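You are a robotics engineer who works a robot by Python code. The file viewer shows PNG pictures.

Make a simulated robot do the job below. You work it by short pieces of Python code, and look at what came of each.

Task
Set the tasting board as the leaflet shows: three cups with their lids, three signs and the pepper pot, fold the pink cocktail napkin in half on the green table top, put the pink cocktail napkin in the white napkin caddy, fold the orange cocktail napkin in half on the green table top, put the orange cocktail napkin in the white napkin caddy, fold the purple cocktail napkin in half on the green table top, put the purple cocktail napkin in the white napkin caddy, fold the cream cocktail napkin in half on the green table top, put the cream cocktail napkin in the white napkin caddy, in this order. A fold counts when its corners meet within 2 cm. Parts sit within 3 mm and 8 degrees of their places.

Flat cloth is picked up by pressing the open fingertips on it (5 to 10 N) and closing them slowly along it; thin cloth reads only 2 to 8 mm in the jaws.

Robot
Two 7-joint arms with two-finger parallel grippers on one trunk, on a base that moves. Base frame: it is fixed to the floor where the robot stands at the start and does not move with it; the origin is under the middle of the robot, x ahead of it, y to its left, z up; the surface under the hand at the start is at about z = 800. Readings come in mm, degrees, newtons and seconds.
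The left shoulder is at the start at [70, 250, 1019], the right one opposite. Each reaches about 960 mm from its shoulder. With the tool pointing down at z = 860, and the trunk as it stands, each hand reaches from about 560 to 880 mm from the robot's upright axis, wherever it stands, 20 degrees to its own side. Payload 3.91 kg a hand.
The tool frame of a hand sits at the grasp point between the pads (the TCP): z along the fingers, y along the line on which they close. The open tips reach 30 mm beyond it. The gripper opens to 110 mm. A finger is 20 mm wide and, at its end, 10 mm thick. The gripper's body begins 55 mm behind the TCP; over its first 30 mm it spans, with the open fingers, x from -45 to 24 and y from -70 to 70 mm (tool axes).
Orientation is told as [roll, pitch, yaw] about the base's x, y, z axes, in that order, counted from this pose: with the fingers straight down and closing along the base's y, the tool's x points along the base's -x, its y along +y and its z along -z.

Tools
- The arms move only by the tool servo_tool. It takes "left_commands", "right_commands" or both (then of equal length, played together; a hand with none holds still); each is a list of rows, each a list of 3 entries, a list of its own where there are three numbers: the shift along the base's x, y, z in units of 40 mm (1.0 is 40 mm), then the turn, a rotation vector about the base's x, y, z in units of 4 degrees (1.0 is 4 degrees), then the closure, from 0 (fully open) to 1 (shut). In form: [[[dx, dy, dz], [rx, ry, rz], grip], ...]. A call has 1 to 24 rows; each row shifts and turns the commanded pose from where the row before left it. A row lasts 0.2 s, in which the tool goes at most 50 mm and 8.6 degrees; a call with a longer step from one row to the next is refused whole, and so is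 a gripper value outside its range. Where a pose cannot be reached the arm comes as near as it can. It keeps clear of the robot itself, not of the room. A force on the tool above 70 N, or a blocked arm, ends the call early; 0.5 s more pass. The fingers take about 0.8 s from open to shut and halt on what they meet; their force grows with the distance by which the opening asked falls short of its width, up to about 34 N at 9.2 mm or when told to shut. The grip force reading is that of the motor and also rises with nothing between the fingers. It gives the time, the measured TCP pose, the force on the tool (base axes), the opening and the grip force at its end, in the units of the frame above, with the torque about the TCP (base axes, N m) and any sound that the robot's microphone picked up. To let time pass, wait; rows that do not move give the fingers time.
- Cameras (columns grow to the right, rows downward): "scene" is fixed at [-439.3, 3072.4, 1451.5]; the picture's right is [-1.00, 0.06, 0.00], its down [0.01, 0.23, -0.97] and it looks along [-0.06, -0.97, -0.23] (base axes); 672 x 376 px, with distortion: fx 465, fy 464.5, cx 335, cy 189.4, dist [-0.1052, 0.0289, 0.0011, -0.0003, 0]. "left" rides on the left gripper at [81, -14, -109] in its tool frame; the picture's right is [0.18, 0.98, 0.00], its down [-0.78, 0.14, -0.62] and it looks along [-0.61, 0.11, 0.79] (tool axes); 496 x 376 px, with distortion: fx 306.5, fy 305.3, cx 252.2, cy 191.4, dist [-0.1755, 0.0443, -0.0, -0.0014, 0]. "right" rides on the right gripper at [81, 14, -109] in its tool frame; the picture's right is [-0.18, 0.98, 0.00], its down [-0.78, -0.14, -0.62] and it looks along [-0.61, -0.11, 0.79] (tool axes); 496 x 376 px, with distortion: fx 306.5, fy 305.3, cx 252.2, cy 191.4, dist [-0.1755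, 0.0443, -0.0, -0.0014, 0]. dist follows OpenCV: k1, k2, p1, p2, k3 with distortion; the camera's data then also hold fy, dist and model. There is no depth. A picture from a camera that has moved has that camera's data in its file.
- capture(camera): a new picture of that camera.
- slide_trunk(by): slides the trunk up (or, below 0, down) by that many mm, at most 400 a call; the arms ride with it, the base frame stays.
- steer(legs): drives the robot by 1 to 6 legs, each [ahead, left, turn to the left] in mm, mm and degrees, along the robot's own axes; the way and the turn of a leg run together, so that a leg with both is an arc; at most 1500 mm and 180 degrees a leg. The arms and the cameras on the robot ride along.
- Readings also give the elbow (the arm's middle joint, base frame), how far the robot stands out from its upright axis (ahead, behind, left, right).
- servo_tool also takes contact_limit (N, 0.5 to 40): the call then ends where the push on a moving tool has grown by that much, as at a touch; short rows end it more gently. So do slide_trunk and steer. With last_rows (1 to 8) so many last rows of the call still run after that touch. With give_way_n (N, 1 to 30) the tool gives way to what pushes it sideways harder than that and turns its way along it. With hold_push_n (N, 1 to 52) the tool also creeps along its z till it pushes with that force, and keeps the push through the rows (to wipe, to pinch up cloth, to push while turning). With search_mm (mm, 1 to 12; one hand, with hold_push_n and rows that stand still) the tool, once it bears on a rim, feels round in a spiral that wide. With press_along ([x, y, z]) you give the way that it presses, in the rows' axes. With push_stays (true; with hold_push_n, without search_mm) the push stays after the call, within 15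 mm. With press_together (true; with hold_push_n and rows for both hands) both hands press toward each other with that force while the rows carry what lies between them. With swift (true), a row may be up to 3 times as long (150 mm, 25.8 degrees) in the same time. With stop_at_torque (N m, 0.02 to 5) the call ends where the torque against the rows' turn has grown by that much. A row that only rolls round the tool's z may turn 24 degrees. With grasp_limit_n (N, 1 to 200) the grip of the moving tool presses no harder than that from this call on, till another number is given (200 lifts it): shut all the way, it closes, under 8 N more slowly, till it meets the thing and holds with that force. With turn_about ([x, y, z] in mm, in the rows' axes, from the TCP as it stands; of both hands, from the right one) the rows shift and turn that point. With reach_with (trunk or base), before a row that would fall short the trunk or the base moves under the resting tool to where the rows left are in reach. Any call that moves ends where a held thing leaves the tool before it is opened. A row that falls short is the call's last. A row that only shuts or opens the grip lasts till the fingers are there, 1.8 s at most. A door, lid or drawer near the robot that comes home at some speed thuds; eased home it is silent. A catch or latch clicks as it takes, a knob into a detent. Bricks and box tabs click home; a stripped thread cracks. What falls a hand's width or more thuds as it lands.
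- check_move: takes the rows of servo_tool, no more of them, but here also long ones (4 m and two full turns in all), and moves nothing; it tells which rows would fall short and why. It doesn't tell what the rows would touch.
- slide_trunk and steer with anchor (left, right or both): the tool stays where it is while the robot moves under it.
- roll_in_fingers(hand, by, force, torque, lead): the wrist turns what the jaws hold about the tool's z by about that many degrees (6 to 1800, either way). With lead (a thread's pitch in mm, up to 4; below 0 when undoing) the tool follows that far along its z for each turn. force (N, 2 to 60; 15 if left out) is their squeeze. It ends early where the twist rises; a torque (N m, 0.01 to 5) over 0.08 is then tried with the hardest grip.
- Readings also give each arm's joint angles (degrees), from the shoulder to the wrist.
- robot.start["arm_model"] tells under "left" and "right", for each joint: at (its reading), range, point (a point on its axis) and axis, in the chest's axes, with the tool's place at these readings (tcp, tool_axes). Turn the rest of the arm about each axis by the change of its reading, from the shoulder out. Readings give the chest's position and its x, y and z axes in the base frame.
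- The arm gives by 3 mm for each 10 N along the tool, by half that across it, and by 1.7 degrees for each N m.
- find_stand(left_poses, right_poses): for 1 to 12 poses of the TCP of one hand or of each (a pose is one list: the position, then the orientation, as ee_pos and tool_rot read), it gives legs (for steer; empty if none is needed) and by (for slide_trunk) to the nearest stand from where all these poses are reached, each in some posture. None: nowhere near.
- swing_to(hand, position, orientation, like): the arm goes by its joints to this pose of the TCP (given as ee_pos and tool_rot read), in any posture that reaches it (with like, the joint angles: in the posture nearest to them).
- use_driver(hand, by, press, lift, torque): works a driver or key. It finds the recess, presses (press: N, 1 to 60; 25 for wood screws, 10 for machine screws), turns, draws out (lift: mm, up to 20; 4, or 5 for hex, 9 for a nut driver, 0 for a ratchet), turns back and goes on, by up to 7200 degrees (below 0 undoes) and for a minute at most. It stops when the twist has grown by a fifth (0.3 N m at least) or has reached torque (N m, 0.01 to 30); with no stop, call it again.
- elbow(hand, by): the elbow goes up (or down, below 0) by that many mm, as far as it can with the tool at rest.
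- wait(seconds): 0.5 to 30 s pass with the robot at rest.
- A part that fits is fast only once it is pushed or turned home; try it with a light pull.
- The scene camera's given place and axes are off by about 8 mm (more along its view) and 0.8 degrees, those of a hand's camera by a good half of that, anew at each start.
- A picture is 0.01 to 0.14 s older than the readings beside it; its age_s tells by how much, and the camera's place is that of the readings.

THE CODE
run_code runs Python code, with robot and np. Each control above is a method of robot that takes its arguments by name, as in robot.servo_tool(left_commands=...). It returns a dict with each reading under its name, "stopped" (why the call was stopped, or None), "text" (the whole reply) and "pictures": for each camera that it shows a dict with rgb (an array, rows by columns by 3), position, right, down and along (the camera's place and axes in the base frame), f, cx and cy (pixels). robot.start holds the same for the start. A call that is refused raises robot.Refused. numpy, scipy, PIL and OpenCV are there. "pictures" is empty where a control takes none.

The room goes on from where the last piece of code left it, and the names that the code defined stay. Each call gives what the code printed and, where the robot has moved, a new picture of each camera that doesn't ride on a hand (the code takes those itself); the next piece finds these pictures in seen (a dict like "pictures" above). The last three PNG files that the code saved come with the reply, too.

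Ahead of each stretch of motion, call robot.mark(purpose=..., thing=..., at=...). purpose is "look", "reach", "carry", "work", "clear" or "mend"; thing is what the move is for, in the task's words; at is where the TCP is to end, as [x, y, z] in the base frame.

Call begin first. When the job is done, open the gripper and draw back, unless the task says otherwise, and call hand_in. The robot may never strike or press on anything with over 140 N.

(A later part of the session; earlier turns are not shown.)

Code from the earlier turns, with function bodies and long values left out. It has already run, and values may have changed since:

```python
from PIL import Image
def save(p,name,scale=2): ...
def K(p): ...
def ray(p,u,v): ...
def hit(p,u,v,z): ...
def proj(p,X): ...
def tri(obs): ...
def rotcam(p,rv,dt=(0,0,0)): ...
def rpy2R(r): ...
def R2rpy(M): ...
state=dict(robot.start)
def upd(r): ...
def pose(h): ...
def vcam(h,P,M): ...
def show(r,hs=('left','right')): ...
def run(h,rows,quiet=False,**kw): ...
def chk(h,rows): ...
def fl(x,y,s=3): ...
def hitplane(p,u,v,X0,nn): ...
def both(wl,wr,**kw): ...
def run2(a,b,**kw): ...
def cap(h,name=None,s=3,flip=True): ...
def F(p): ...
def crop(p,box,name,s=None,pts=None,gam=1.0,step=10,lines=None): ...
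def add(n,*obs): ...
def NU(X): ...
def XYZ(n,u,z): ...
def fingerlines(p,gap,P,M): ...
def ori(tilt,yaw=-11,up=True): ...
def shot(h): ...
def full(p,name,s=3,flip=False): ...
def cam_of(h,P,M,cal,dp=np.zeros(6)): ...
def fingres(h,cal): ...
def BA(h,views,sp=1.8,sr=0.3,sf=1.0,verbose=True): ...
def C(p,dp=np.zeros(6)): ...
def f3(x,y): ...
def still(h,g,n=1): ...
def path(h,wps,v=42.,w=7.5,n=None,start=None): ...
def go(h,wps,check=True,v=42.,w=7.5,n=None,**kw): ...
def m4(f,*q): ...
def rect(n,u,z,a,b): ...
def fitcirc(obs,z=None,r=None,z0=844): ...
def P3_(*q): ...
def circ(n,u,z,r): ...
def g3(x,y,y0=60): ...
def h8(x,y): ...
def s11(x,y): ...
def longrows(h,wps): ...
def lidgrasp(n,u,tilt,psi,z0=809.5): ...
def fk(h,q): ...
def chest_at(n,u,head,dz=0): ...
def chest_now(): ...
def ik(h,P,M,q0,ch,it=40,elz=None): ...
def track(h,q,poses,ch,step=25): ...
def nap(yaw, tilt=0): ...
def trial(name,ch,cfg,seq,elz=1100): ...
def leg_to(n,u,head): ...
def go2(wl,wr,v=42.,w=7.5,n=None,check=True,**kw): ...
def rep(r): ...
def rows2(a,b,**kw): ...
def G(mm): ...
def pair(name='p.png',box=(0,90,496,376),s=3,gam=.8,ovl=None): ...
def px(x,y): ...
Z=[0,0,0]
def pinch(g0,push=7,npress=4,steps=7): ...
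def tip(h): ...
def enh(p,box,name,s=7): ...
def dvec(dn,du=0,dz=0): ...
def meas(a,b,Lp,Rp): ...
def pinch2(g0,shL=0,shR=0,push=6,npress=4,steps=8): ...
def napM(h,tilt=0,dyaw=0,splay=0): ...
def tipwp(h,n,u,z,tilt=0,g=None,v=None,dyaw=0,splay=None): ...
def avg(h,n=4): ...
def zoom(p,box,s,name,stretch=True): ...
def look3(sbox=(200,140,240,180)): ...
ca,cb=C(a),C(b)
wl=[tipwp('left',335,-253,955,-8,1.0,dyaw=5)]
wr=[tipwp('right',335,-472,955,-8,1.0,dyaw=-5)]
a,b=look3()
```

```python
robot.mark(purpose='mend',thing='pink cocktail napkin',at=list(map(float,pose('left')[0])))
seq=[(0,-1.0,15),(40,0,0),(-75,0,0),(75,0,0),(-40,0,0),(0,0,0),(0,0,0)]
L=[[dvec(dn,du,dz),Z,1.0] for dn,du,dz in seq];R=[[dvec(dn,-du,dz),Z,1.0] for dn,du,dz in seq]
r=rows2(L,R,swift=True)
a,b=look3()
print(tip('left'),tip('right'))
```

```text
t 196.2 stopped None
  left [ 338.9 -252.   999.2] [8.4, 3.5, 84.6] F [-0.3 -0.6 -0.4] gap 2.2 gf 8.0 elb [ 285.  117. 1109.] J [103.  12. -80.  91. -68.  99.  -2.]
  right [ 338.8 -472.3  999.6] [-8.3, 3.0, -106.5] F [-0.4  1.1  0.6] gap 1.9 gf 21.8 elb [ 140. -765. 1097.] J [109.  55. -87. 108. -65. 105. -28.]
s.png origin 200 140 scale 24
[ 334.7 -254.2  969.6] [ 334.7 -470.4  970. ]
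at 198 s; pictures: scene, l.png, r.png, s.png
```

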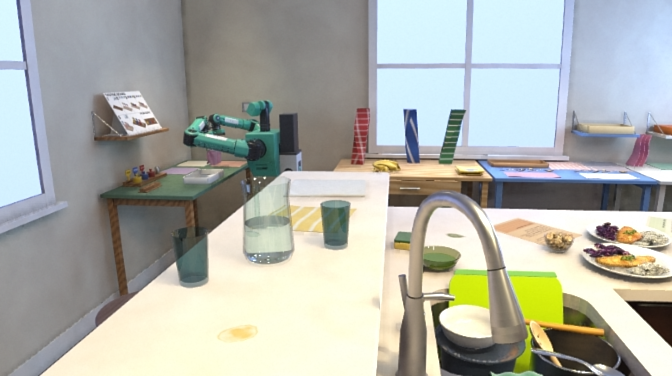

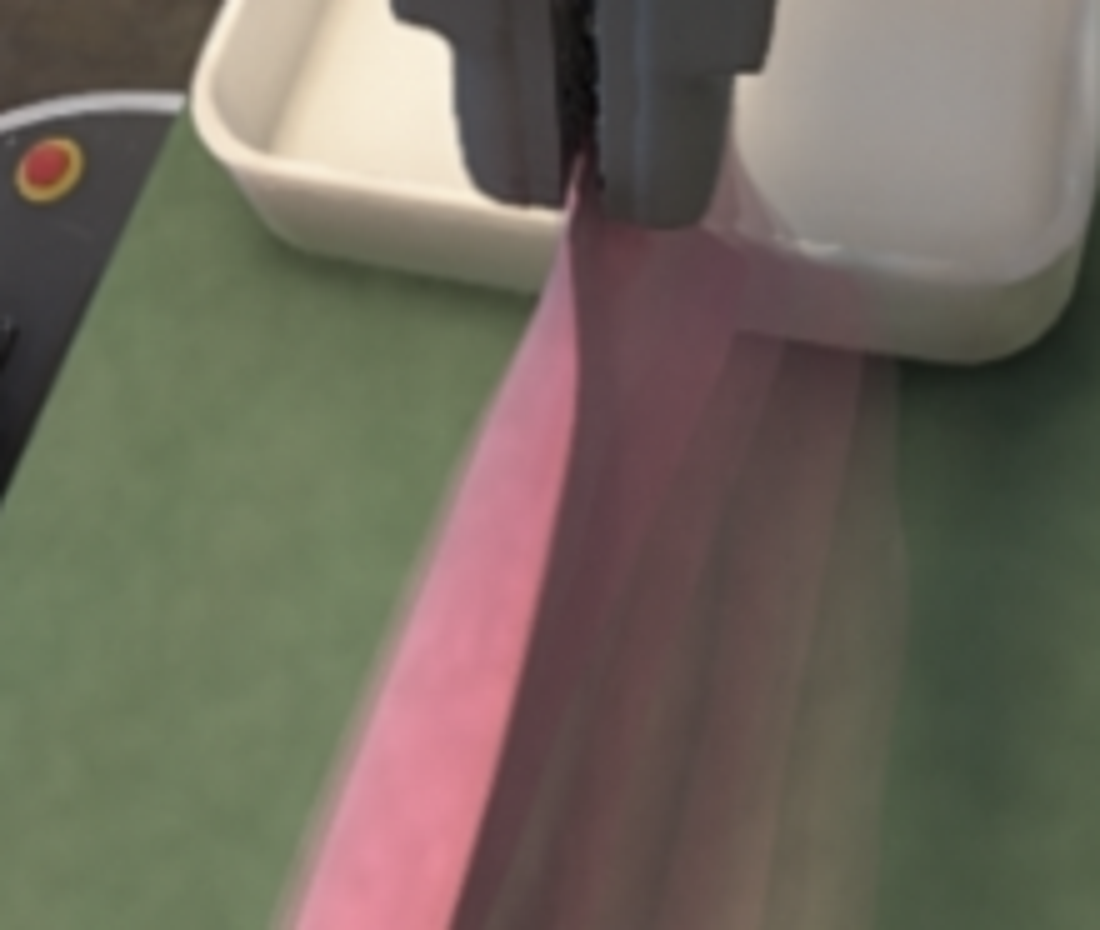

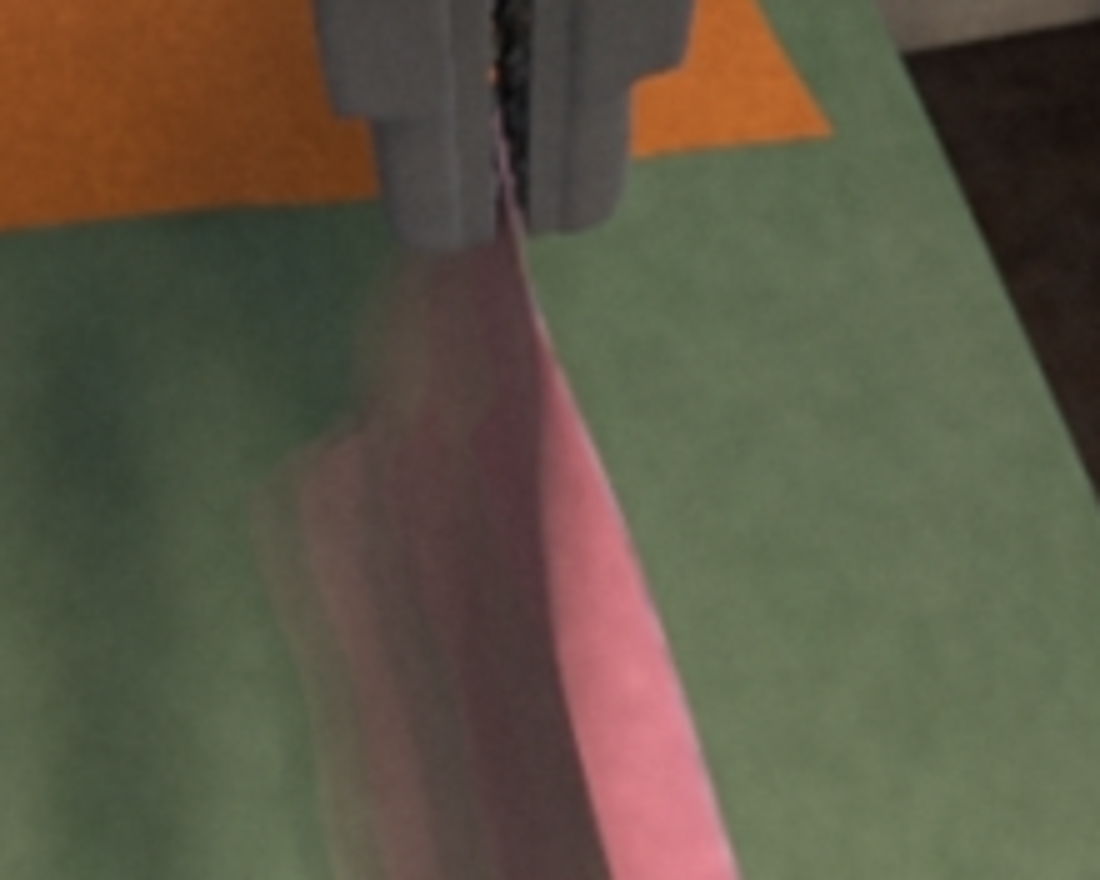

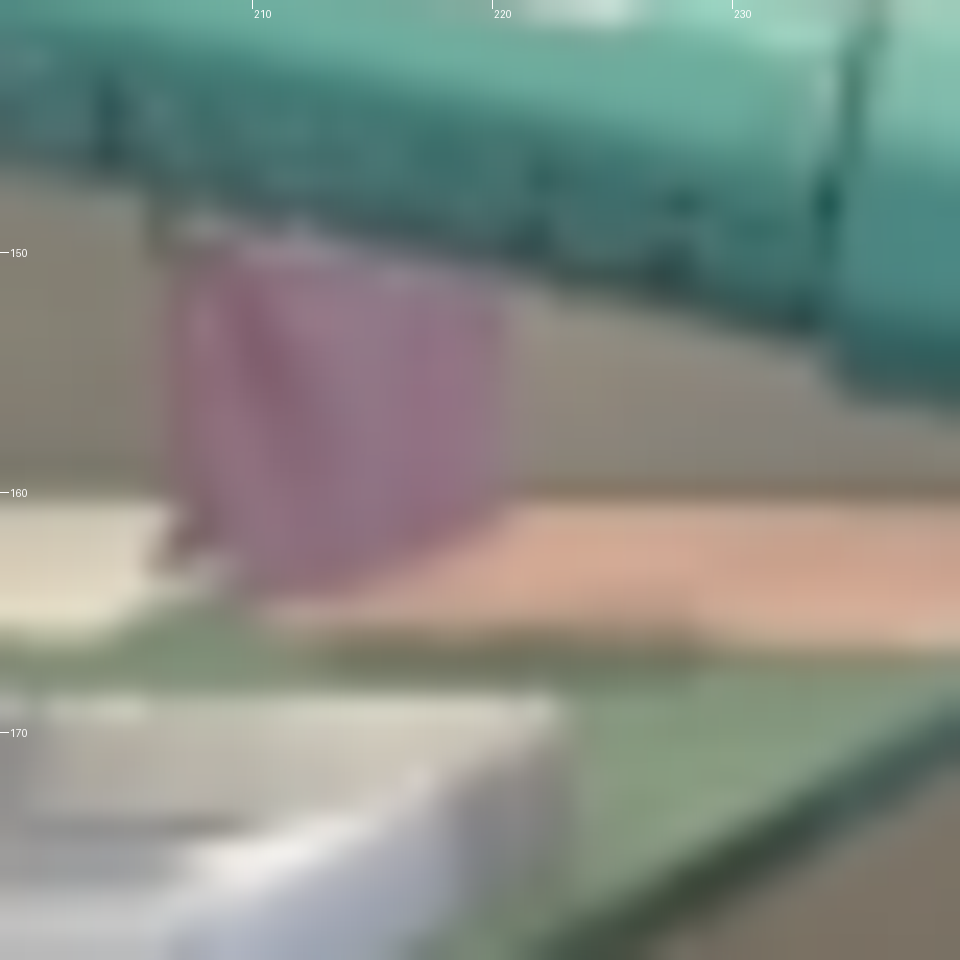

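```python
def single(h):
    p=F(robot.capture(camera=h)['pictures'][h]);p['P'],p['M']=pose(h);p['h']=h;p['gap']=state[h+'_finger_gap'];return p
def mont(ps,box,s,name,cols=3,gam=.75):
    x0,y0,x1,y1=box;w,h=(x1-x0)*s,(y1-y0)*s;rows_=-(-len(ps)//cols);im=Image.new('RGB',(w*cols,h*rows_))
    for i,p in enumerate(ps):
        im.paste(Image.fromarray(((p['rgb'][y0:y1,x0:x1]/255.)**gam*255).astype(np.uint8)).resize((w,h),Image.BICUBIC),((i%cols)*w,(i//cols)*h))
    im.save(name)
La=[single('left') for _ in range(6)];Ra=[single('right') for _ in range(6)];Sa=[robot.capture(camera='scene')['pictures']['scene'] for _ in range(6)]
mont(La,(180,200,320,340),4,'l.png');mont(Ra,(160,220,300,360),4,'r.png');mont(Sa,(200,144,228,172),18,'s.png')
```

```text
at 199 s; pictures: l.png, r.png, s.png
```

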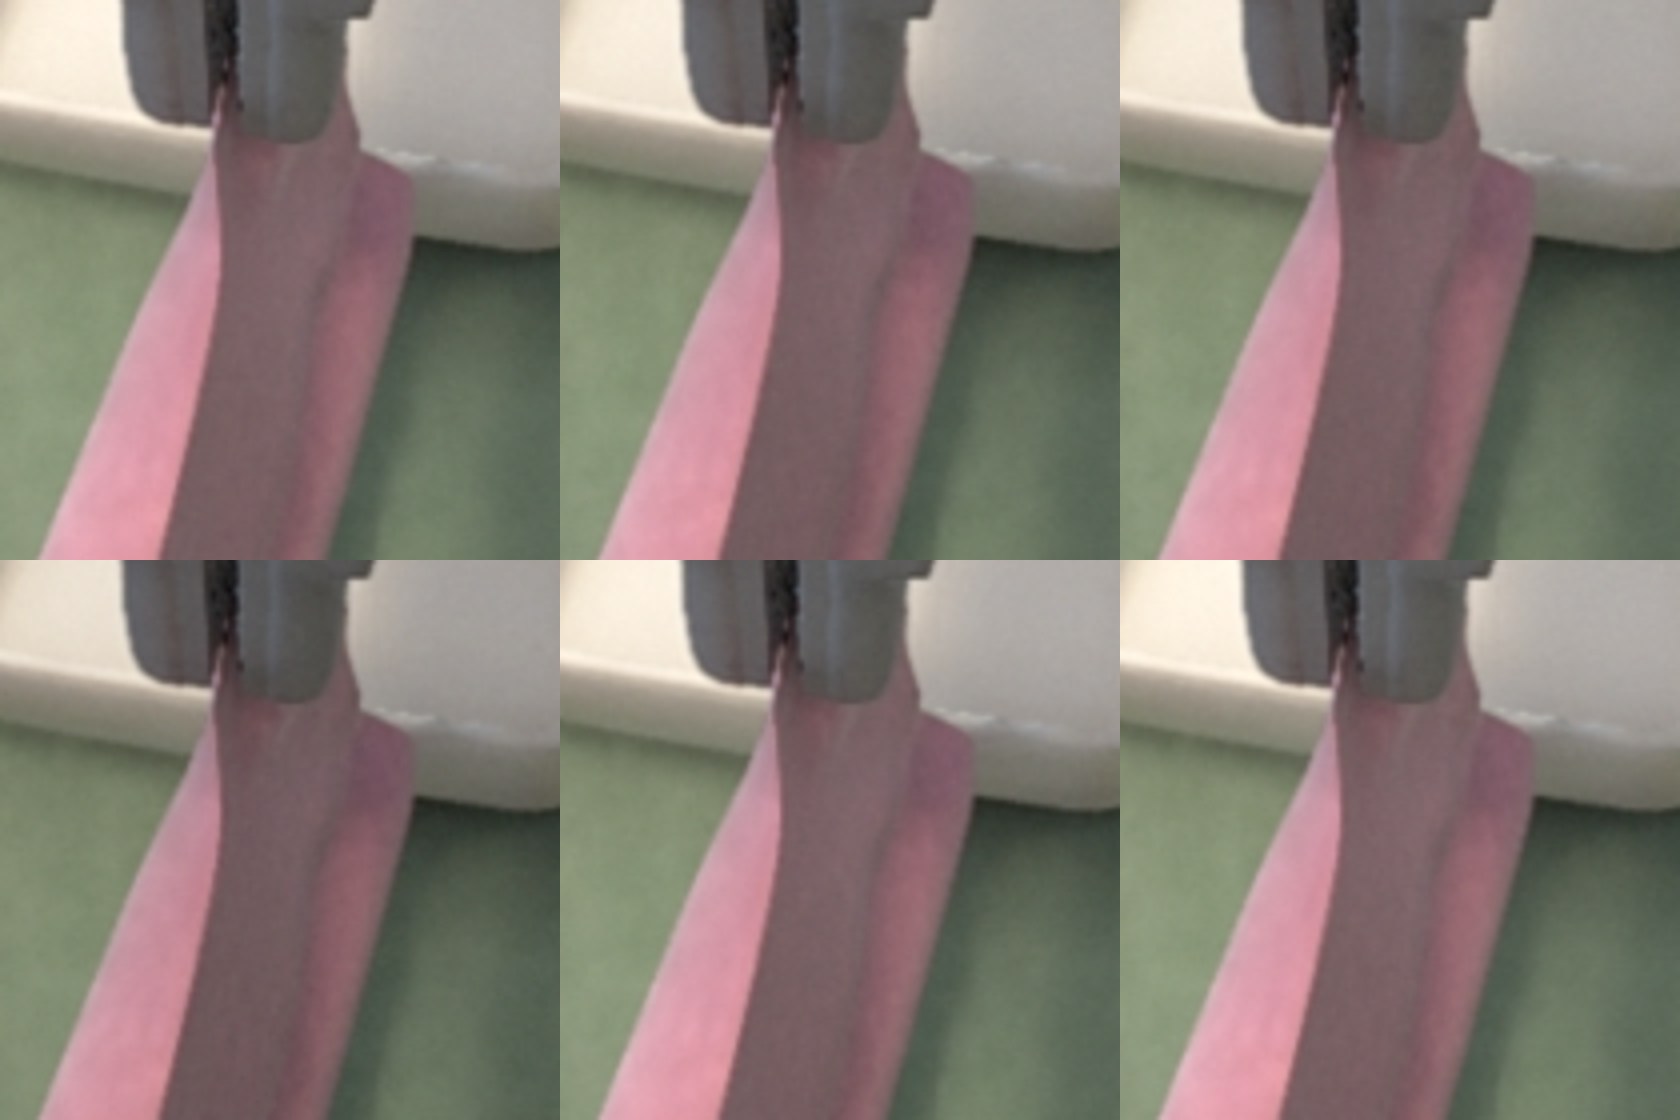

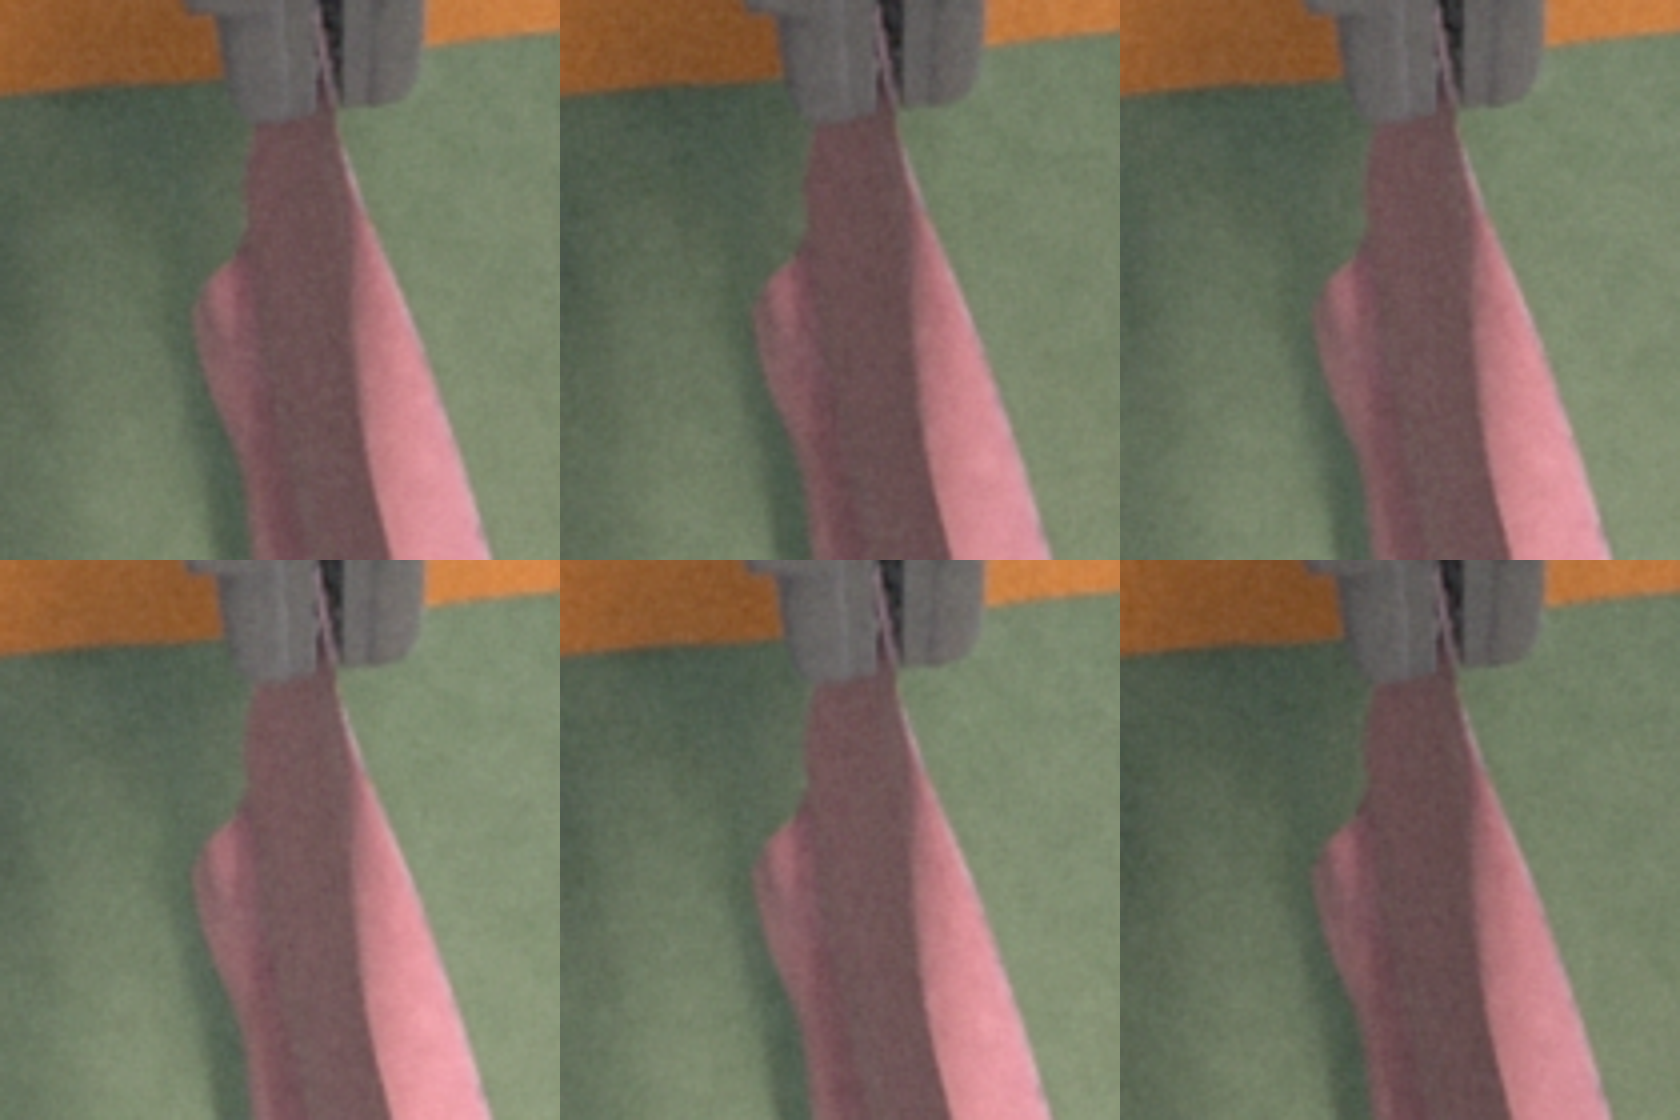

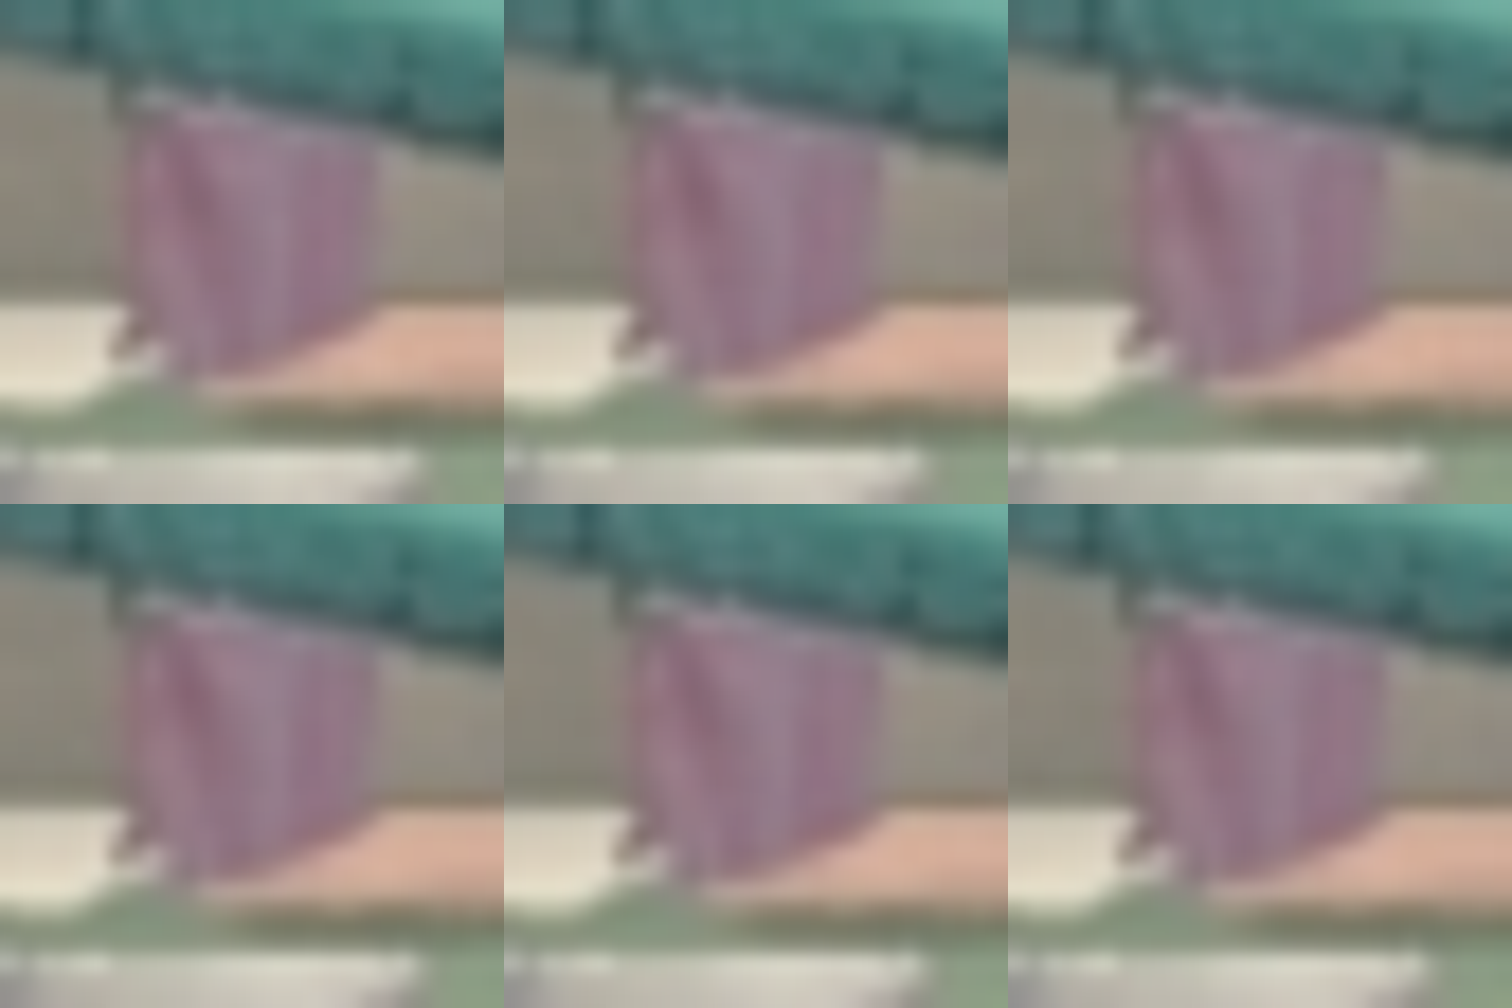

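```python
robot.mark(purpose='work',thing='fold the pink cocktail napkin',at=list(map(float,tipwp('left',295,-255,813,12)[0])))
uL,uR=-254.5,-470
r=go2([tipwp('left',462,uL,936,0,1.0)],[tipwp('right',462,uR,940,0,1.0)],v=22)
W=[(448,922,0,10),(385,896,3,16),(335,856,8,22),(295,813,12,20)]
wl=[tipwp('left',n,uL,z,t,1.0,v) for n,z,t,v in W]
wr=[tipwp('right',n,uR,z+(5 if z>850 else 1),t,1.0,v) for n,z,t,v in W]
r=go2(wl,wr)
a,b=pair()
print(tip('left'),tip('right'))
```

```text
t 200.7 stopped None
  left [ 463.  -252.3  965.8] [0.1, 3.7, 79.1] F [-0.2 -0.5 -0.7] gap 2.2 gf 8.7 elb [ 293.   87. 1094.] J [101.   8. -84.  73. -80.  96. -24.]
  right [ 462.6 -472.5  969.3] [-0.1, 4.1, -101.0] F [-0.4  0.3  0.2] gap 1.9 gf 21.0 elb [ 187. -727. 1087.] J [104.  47. -89.  90. -78.  98. -45.]
t 204.1 stopped None
  left [ 288.2 -251.9  842. ] [-12.3, 4.0, 78.0] F [-0.4 -0.5 -0.4] gap 2.2 gf 8.9 elb [ 291.  130. 1054.] J [ 96.  14. -93. 115. -99.  84.  11.]
  right [ 287.9 -471.9  843.8] [12.0, 4.2, -100.2] F [-0.2  0.3  0. ] gap 1.9 gf 21.0 elb [  73. -814. 1034.] J [ 97.  68. -95. 133. -96.  80. -24.]
[ 294.5 -254.1  812.8] [ 294.1 -469.7  814.5]
at 204 s; pictures: scene, l.png, r.png
```

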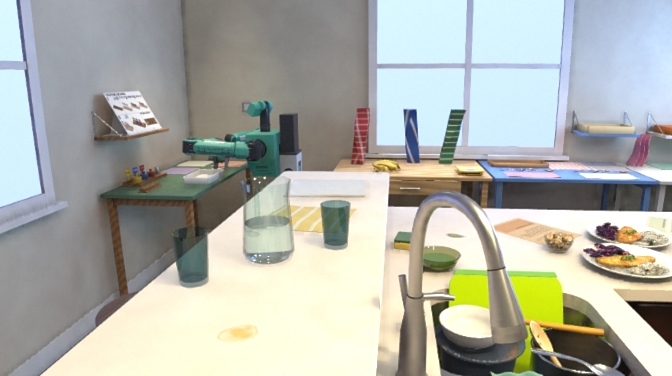

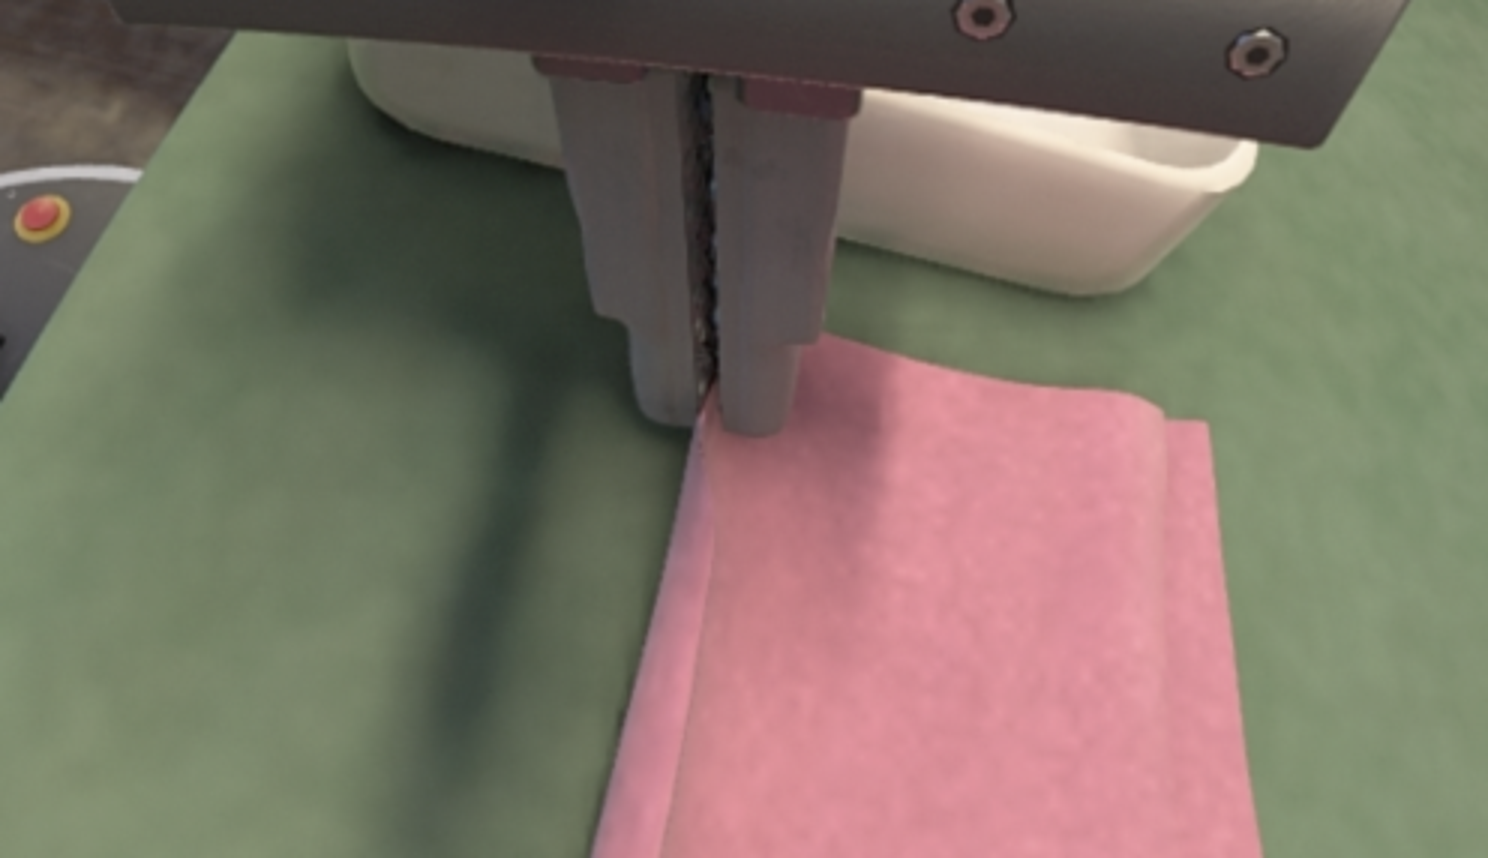

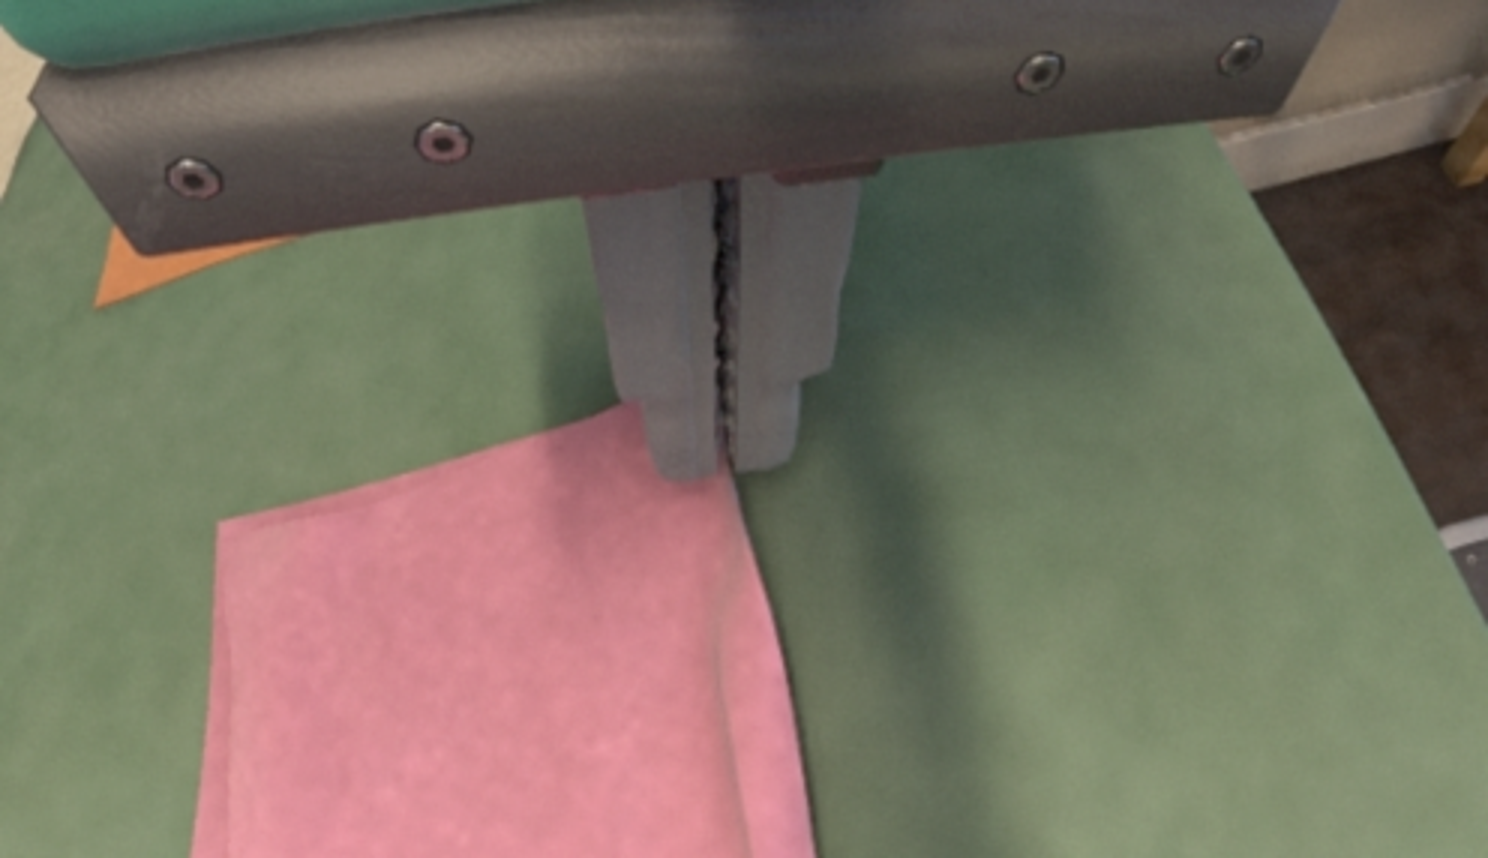

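```python
meas(a,b,[('low corner',(1208,422),799),('top end',(1166,415),802),('top round',(1130,393),806),('top edge2',(1166,850),802),('low edge2',(1262,850),799),('crease',(597,850),806)],
 [('low corner',(218,522),799),('top corner',(222,538),801),('top edge2',(230,850),802),('low edge2',(193,850),799),('crease',(815,850),806)])
enh(a,(330,200,430,300),'l.png',s=10);enh(b,(55,240,155,340),'r.png',s=10)
```

```text
L low corner [ 400.6 -229.7  799. ]
L top end [ 387.8 -232.4  802. ]
L top round [ 376.7 -231.9  806. ]
L top edge2 [ 383.8 -315.6  802. ]
L low edge2 [ 405.7 -313.6  799. ]
L crease [ 291.2 -328.4  806. ]
R low corner [ 408.7 -480.9  799. ]
R top corner [ 405.6 -476.   801. ]
R top edge2 [ 398.9 -413.5  802. ]
R low edge2 [ 409.7 -414.5  799. ]
R crease [ 293.  -399.9  806. ]
l.png origin 330 200 scale 10
r.png origin 55 240 scale 10
at 204 s; pictures: l.png, r.png
```

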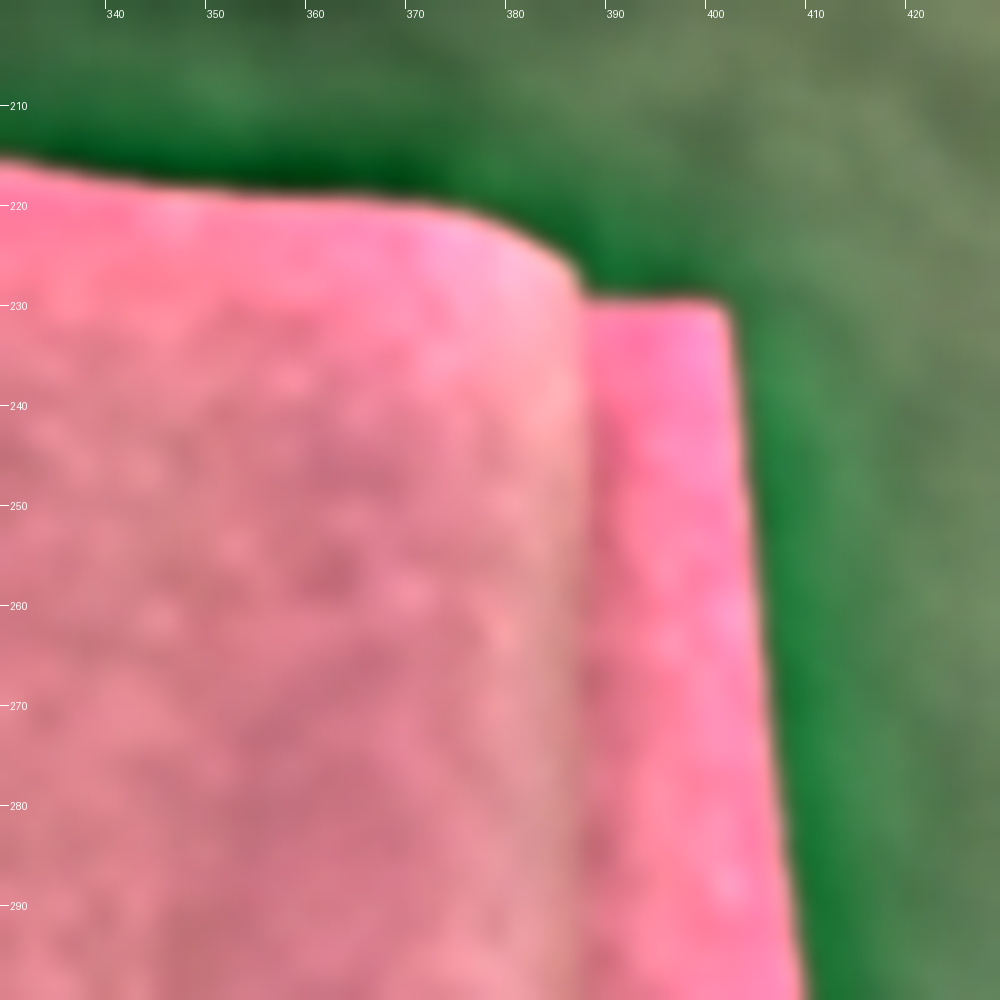

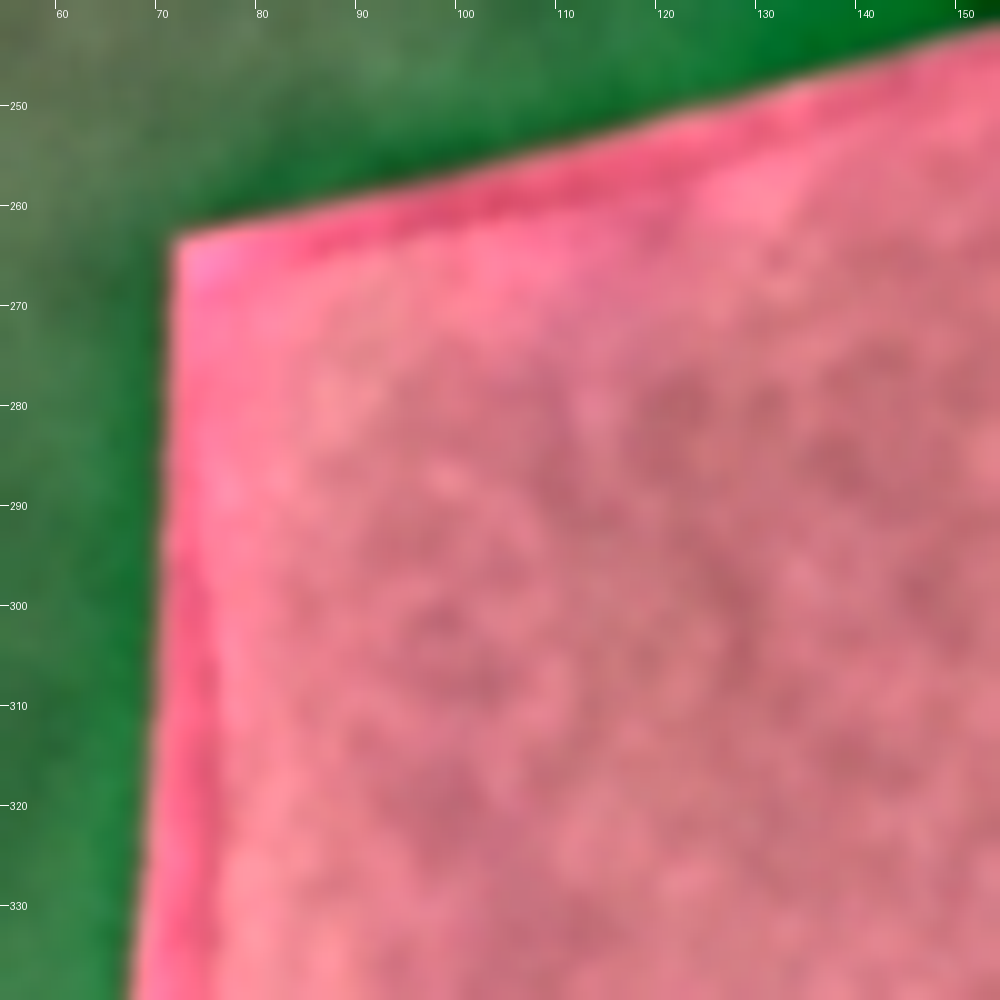

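```python
robot.mark(purpose='clear',thing='pink cocktail napkin',at=list(map(float,tipwp('left',345,-250,870,0)[0])))
wl=[tipwp('left',294,-254.5,817,12,G(22),4),tipwp('left',300,-253,845,8,G(44),20),tipwp('left',345,-250,870,0,G(60),25)]
wr=[tipwp('right',294,-470,818,12,G(22),4),tipwp('right',300,-471,846,8,G(44),20),tipwp('right',345,-472,870,0,G(60),25)]
r=go2(wl,wr)
a,b=pair()
```

```text
t 206.0 stopped None
  left [ 345.2 -247.7  900. ] [0.2, 4.1, 79.2] F [-0.5  0.  -0.7] gap 60.7 gf 0.0 elb [ 290.  133. 1064.] J [ 97.  14. -87. 100. -82.  90.  -5.]
  right [ 345.2 -474.1  899.3] [0.1, 3.7, -100.7] F [-0.3 -0.1 -0.2] gap 60.7 gf 0.1 elb [ 124. -784. 1056.] J [100.  60. -91. 116. -80.  92. -33.]
at 206 s; pictures: scene, l.png, r.png
```

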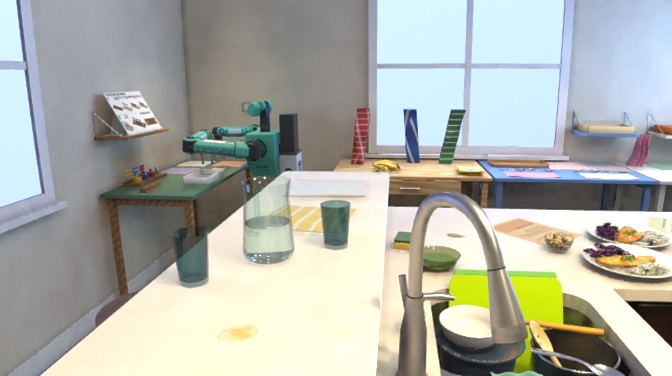

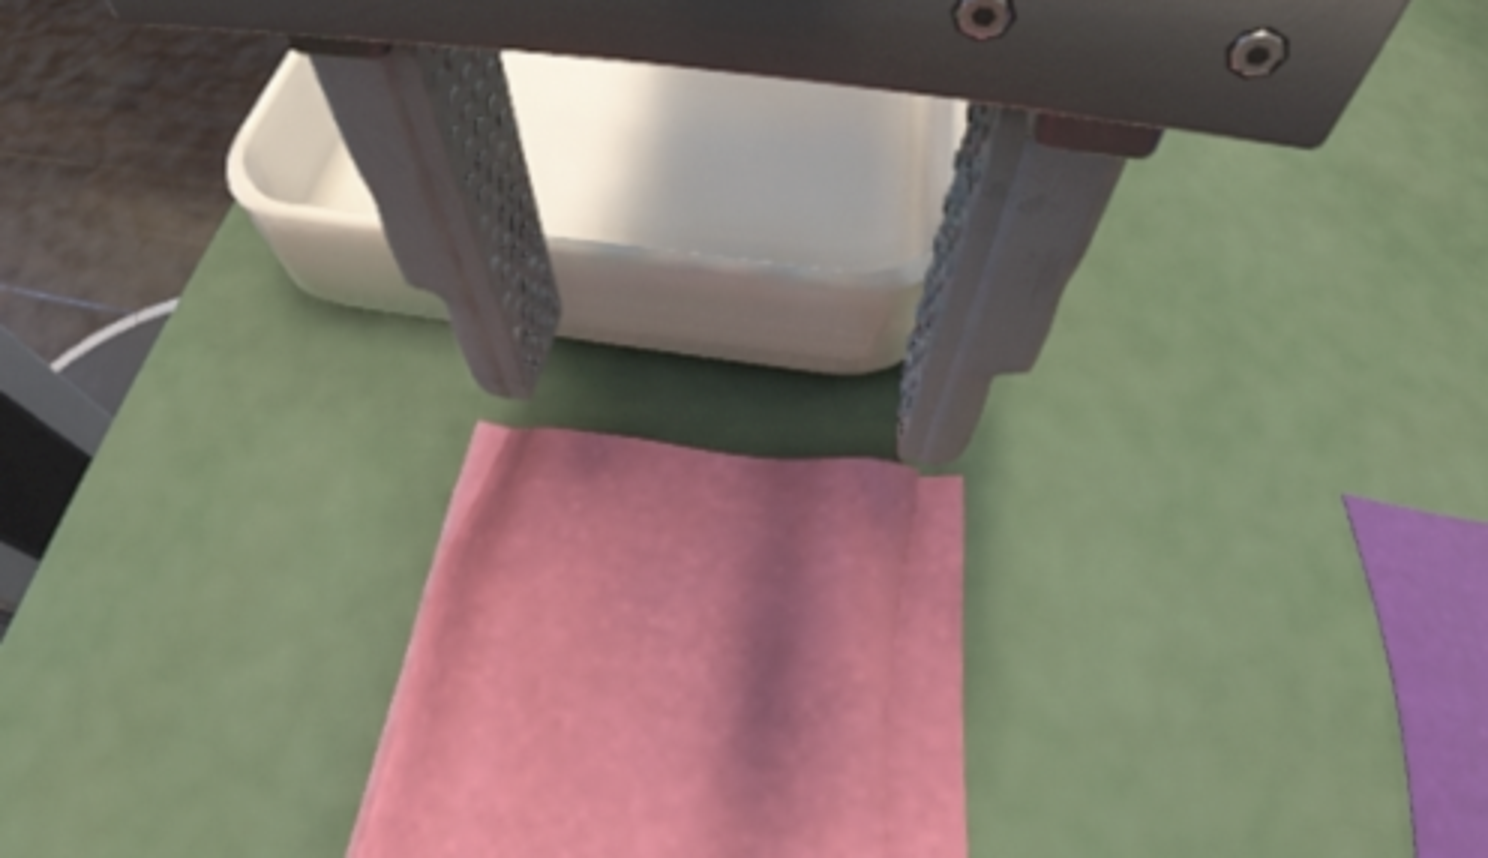

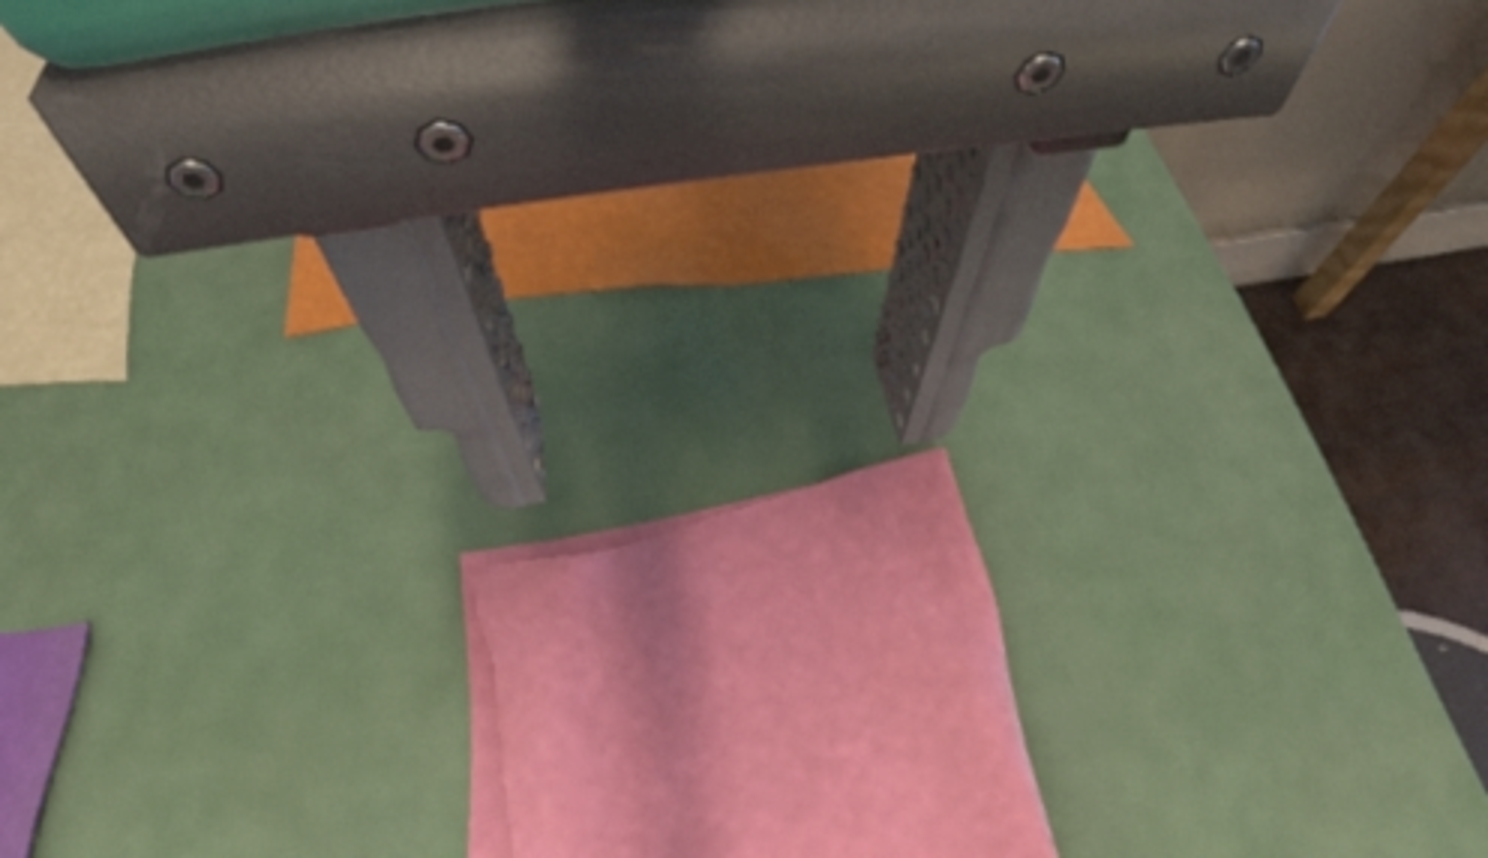

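```python
meas(a,b,[('low corner',(963,478),799),('top end',(918,470),803),('top edge2',(880,850),803),('low edge2',(968,850),799),('crease corner',(478,422),806),('crease',(348,850),804),('purple NL',(1342,495),799)],
 [('low corner',(461,554),799),('top corner',(467,572),801),('top edge1',(492,650),802),('top edge2',(514,850),802),('low edge2',(469,850),799),('crease corner',(945,450),803),('crease',(1056,850),804),('orange NL',(1133,246),799),('orange FL',(286,337),799),('purple NR',(90,622),799),('cream NL',(126,380),799)])
enh(a,(140,215,340,376),'l.png',s=6);enh(b,(140,225,360,376),'r.png',s=6)
A1,B1=a,b
```

```text
L low corner [ 399.  -230.1  799. ]
L top end [ 387.5 -231.4  803. ]
L top edge2 [ 387.3 -315.4  803. ]
L low edge2 [ 405.6 -312.8  799. ]
L crease corner [ 280.5 -238.5  806. ]
L crease [ 281.5 -337.3  804. ]
L purple NL [ 496.9 -221.6  799. ]
R low corner [ 407.2 -480.4  799. ]
R top corner [ 405.4 -475.   801. ]
R top edge1 [ 400.2 -455.3  802. ]
R top edge2 [ 398.5 -412.   802. ]
R low edge2 [ 408.8 -413.3  799. ]
R crease corner [ 284.7 -486.4  803. ]
R crease [ 287.  -391.7  804. ]
R orange NL [ 205.4 -541.9  799. ]
R orange FL [ 457.1 -550.9  799. ]
R purple NR [ 503.7 -473.7  799. ]
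R cream NL [ 505.4 -543.7  799. ]
l.png origin 140 215 scale 6
r.png origin 140 225 scale 6
at 206 s; pictures: l.png, r.png
```

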